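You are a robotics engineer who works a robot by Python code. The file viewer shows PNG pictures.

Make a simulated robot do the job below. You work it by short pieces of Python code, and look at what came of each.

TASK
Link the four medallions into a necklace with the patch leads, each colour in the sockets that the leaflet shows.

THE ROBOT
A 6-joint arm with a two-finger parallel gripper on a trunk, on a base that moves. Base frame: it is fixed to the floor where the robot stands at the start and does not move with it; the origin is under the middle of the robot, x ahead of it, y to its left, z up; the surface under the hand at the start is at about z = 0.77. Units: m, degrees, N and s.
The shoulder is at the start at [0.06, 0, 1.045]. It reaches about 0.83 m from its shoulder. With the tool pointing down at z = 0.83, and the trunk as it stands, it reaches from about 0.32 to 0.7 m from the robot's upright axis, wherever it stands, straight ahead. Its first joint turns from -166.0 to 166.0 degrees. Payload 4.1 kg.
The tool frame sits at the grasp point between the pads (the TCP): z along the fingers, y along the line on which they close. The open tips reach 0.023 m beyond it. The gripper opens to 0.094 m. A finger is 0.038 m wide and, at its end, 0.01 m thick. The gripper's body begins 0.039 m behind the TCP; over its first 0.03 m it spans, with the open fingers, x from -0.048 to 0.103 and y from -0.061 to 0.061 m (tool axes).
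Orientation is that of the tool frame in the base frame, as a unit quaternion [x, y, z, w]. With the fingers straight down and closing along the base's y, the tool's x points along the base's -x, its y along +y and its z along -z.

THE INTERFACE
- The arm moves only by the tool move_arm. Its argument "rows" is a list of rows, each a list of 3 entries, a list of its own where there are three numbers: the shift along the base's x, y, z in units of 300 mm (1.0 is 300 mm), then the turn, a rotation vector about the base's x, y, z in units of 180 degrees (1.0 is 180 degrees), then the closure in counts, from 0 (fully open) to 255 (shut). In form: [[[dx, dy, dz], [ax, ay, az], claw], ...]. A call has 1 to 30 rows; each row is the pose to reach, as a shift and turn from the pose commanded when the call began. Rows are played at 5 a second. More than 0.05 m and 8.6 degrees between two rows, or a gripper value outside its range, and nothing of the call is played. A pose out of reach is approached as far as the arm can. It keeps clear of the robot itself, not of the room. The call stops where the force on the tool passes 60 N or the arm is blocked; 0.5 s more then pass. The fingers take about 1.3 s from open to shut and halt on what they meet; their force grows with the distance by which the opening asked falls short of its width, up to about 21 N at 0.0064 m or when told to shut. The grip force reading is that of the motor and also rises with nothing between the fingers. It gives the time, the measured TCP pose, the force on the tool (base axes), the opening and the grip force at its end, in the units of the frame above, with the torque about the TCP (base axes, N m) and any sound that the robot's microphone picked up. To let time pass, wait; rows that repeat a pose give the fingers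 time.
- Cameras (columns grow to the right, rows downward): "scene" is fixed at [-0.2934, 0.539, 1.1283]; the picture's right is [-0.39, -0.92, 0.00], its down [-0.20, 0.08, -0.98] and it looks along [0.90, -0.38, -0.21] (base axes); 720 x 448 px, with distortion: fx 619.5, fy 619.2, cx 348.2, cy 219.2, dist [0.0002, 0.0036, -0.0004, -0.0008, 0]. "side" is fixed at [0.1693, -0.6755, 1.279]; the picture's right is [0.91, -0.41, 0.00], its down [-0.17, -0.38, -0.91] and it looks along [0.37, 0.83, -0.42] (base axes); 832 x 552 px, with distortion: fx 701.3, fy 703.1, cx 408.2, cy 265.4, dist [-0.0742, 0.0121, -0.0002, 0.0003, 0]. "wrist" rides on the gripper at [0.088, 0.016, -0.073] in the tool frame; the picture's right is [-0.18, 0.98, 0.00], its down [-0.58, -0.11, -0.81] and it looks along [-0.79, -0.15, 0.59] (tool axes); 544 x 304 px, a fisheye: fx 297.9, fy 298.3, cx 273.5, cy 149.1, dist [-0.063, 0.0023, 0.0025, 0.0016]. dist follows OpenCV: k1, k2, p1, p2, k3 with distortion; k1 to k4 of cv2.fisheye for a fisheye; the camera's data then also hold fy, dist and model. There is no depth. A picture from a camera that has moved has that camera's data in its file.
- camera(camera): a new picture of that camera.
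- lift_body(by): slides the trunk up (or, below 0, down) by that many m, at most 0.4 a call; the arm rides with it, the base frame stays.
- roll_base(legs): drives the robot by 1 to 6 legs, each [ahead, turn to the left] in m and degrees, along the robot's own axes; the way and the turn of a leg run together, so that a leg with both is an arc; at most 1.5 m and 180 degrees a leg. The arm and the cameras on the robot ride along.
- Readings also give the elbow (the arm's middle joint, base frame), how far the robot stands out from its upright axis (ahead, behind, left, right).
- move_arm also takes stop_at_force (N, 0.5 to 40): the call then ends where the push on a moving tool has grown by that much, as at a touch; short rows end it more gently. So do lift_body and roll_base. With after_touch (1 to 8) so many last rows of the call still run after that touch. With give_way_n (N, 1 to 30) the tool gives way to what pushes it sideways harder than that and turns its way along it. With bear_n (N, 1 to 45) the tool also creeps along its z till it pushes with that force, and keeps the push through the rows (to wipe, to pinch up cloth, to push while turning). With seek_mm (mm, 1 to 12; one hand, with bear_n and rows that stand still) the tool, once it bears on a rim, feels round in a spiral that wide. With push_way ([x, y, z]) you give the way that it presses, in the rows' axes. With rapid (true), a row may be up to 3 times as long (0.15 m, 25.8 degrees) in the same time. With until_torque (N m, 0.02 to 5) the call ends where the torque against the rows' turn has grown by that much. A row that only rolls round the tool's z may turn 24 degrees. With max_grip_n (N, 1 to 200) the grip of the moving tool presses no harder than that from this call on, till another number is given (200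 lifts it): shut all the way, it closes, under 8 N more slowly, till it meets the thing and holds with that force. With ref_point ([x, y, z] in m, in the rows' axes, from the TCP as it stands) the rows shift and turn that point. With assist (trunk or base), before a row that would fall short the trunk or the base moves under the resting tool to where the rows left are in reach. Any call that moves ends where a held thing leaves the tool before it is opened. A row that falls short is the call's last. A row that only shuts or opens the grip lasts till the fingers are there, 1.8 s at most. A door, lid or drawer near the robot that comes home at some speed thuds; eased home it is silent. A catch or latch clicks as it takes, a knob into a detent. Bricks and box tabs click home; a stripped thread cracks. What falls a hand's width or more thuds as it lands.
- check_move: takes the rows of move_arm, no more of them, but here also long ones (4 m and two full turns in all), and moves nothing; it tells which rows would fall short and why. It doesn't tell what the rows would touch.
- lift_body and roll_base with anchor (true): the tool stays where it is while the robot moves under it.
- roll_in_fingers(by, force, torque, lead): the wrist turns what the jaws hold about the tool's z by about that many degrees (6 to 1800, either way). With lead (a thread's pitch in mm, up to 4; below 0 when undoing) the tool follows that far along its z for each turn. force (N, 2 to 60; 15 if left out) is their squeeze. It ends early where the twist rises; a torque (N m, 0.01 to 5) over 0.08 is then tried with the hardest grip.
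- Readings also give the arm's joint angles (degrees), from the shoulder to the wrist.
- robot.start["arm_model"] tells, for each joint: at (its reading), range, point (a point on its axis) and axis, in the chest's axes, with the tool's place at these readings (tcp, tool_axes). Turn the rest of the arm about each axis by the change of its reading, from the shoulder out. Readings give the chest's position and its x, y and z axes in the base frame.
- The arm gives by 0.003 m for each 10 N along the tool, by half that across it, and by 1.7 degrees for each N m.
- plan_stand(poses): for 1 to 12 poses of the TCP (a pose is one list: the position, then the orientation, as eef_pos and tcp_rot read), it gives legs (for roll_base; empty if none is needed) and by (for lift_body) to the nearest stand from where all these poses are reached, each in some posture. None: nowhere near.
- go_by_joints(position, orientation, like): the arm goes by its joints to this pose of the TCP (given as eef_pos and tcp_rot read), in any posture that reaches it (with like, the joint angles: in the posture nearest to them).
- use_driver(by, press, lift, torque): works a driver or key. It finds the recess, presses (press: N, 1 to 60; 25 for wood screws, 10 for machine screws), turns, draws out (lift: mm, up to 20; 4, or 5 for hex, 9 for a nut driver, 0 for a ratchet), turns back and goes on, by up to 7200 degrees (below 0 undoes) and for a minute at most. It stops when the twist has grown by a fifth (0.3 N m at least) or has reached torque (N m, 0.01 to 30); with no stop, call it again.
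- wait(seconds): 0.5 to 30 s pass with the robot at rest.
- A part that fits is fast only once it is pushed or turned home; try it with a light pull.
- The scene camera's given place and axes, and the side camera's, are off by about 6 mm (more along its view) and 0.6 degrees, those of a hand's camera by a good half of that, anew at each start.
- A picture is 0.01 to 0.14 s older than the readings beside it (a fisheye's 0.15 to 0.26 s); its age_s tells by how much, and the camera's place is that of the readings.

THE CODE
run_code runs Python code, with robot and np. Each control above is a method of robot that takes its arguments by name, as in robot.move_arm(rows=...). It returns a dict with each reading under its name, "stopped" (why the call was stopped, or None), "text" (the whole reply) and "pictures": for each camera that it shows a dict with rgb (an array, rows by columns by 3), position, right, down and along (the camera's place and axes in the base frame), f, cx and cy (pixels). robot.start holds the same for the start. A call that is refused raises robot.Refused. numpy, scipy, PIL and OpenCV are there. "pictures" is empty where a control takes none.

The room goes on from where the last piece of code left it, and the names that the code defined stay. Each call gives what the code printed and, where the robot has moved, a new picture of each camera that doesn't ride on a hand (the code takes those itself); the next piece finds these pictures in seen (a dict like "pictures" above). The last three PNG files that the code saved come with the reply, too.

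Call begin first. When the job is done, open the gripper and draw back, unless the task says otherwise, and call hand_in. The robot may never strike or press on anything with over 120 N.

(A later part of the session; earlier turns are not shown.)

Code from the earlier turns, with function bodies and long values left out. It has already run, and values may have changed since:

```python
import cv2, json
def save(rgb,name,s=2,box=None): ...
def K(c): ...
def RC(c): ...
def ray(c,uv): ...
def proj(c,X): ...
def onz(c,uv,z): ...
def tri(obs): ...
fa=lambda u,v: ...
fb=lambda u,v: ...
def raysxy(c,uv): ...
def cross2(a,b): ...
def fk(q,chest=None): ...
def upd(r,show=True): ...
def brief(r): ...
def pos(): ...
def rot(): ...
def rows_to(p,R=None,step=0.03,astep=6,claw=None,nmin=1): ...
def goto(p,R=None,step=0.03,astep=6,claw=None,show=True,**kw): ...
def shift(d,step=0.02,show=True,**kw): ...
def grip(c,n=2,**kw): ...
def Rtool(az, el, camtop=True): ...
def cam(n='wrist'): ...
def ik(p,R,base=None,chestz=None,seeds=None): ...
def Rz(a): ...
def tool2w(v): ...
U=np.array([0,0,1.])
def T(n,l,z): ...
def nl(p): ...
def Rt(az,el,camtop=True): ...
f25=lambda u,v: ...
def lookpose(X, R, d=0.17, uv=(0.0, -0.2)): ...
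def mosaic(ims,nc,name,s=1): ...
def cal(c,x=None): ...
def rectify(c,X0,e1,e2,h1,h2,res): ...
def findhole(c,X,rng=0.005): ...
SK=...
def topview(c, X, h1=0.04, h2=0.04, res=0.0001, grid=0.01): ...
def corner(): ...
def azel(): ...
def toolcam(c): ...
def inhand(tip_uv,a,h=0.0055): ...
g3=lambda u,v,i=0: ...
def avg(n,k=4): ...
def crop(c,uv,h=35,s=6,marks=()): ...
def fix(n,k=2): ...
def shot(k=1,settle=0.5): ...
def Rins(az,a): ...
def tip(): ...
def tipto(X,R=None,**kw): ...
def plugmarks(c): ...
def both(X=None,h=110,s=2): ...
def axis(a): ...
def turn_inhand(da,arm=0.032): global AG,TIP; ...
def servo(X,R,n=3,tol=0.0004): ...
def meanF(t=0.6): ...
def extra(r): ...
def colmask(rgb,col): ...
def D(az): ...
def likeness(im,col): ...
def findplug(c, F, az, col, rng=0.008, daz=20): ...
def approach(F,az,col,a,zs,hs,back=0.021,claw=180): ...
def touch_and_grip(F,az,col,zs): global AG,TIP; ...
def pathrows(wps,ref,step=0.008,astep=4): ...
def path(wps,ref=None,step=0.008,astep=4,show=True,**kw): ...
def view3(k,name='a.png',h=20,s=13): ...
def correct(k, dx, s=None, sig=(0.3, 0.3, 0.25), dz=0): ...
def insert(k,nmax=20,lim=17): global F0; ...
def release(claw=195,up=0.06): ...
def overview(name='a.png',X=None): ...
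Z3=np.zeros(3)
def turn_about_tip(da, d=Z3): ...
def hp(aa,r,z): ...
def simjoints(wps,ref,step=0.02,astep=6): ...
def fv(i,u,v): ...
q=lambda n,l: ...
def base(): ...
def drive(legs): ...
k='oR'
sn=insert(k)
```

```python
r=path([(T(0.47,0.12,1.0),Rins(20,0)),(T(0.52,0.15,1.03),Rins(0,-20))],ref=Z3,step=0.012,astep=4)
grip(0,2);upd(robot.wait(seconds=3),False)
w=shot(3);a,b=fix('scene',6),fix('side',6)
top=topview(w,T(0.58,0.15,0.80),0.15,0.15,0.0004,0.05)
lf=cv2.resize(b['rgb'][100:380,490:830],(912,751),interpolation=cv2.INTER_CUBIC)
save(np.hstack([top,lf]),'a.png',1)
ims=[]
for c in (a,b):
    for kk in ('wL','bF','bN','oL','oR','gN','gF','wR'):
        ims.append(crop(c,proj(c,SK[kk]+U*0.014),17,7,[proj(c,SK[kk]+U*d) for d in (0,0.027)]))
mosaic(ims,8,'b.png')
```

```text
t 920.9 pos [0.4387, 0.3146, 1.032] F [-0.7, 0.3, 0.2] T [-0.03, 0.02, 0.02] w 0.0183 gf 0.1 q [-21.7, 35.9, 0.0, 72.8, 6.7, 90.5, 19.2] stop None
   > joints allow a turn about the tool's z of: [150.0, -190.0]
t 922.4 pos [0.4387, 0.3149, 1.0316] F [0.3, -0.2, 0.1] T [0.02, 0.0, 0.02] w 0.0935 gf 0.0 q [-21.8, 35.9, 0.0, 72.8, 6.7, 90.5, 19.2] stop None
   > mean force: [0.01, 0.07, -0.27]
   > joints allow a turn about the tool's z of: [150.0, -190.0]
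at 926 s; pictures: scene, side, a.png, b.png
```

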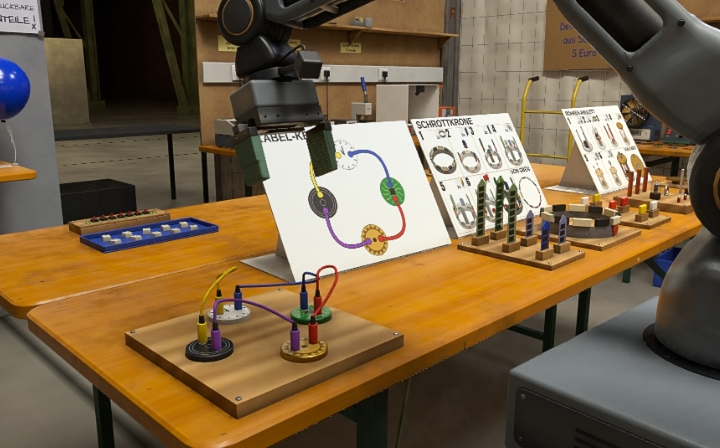

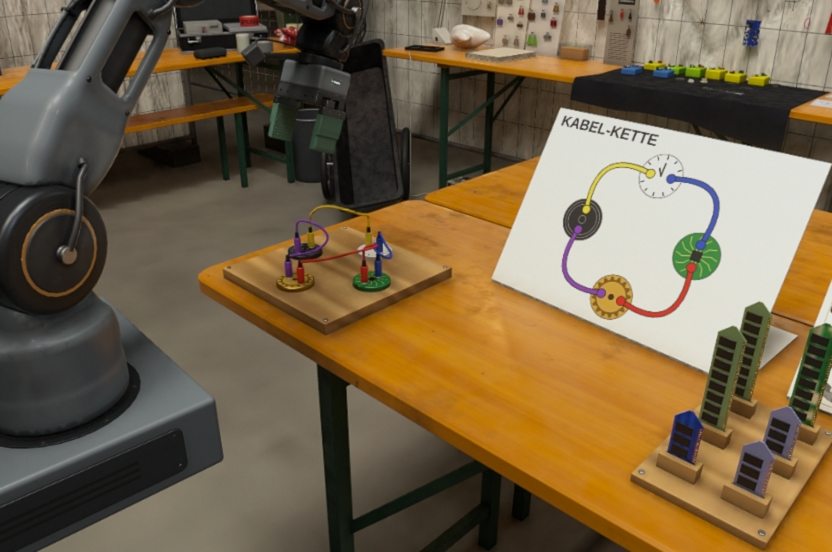

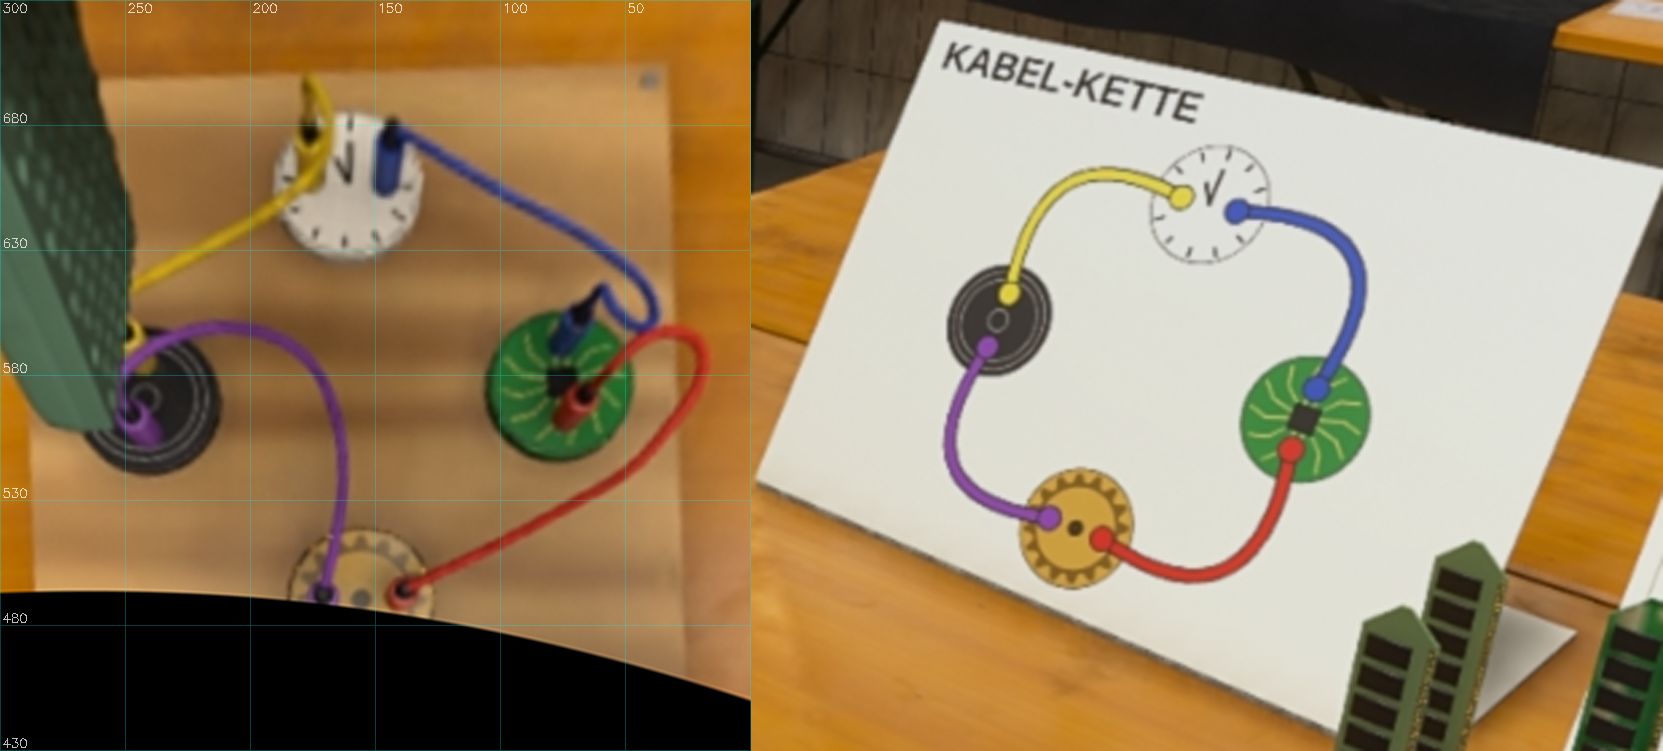

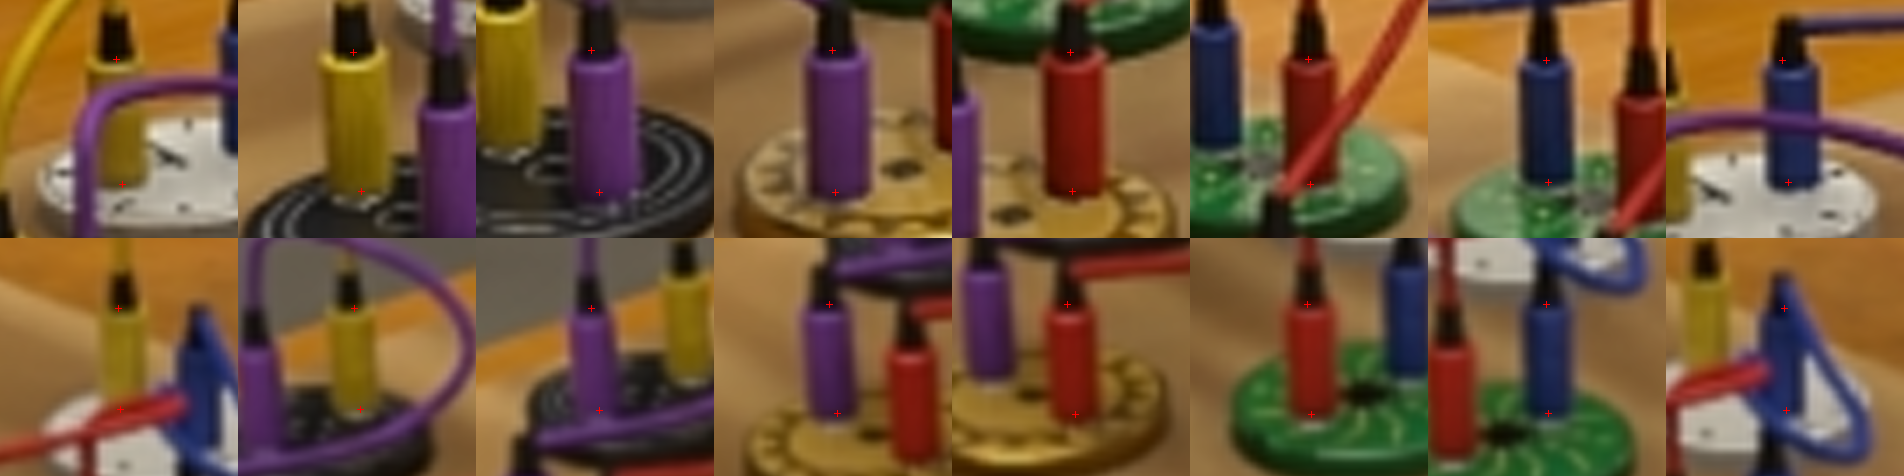

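```python
r=path([(T(0.40,0.0,1.10),Rins(0,0))],ref=Z3,step=0.015,astep=4)
a0,b0=fix('scene',3),fix('side',3)
upd(robot.wait(seconds=8))
a1,b1=fix('scene',3),fix('side',3)
overview('a.png')
```

```text
t 929.1 pos [0.3756, 0.1336, 1.1017] F [-0.2, -0.6, 0.2] T [0.02, -0.01, 0.01] w 0.0935 gf 0.0 q [-7.8, -6.8, 0.0, 115.7, 0.5, 70.9, 6.5] stop None
   > joints allow a turn about the tool's z of: [160.0, -180.0]
t 937.1 pos [0.3758, 0.134, 1.1015] F [0.3, 0.3, 0.3] T [-0.02, -0.02, 0.0] w 0.0935 gf 0.0 q [-7.8, -6.7, 0.0, 115.6, 0.4, 71.0, 6.6] stop None
   > mean force: [0.04, 0.01, 0.0]
at 937 s; pictures: scene, side, a.png
```

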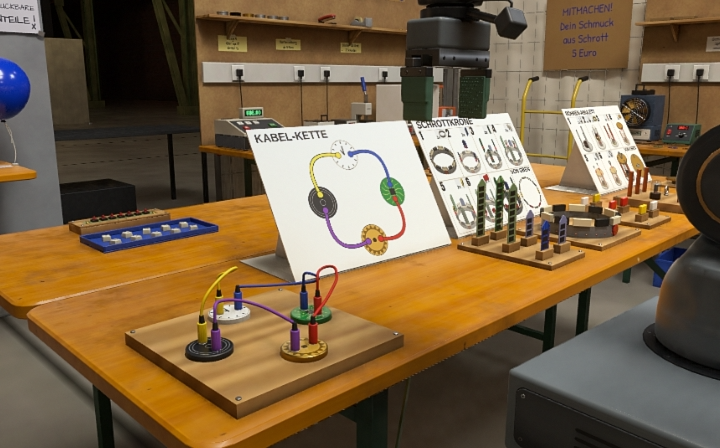

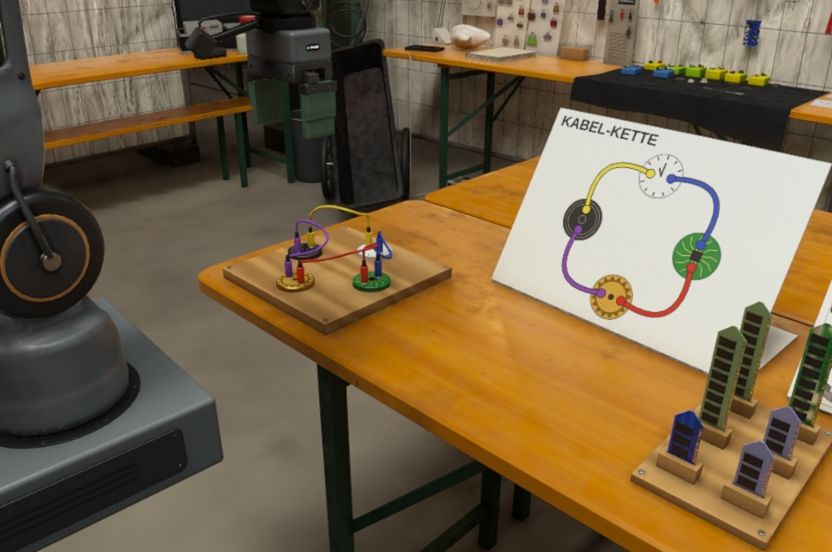

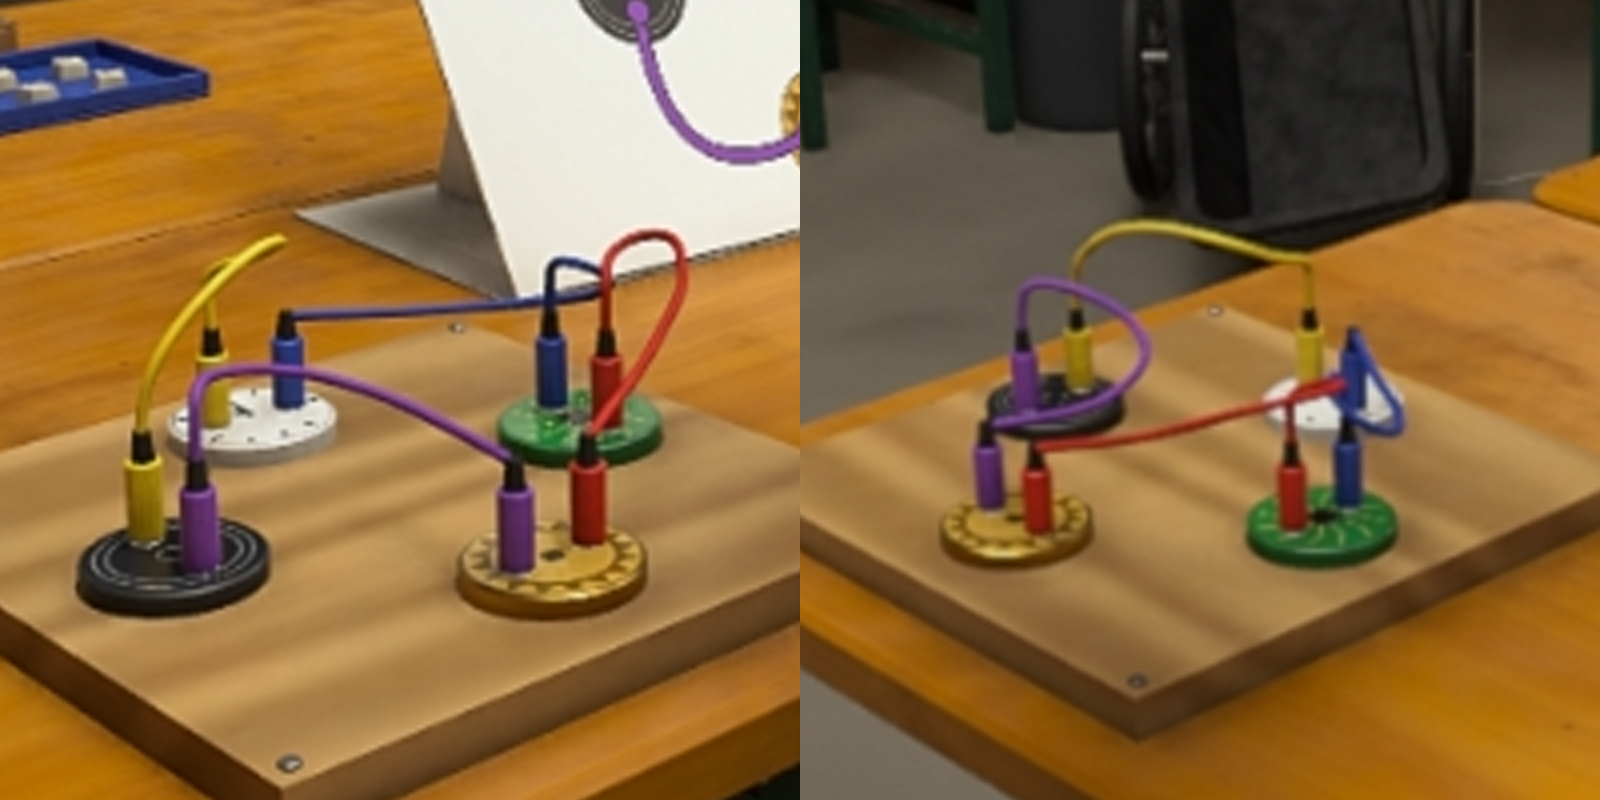

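Request:
hand_in()

```text
Handed in.
```

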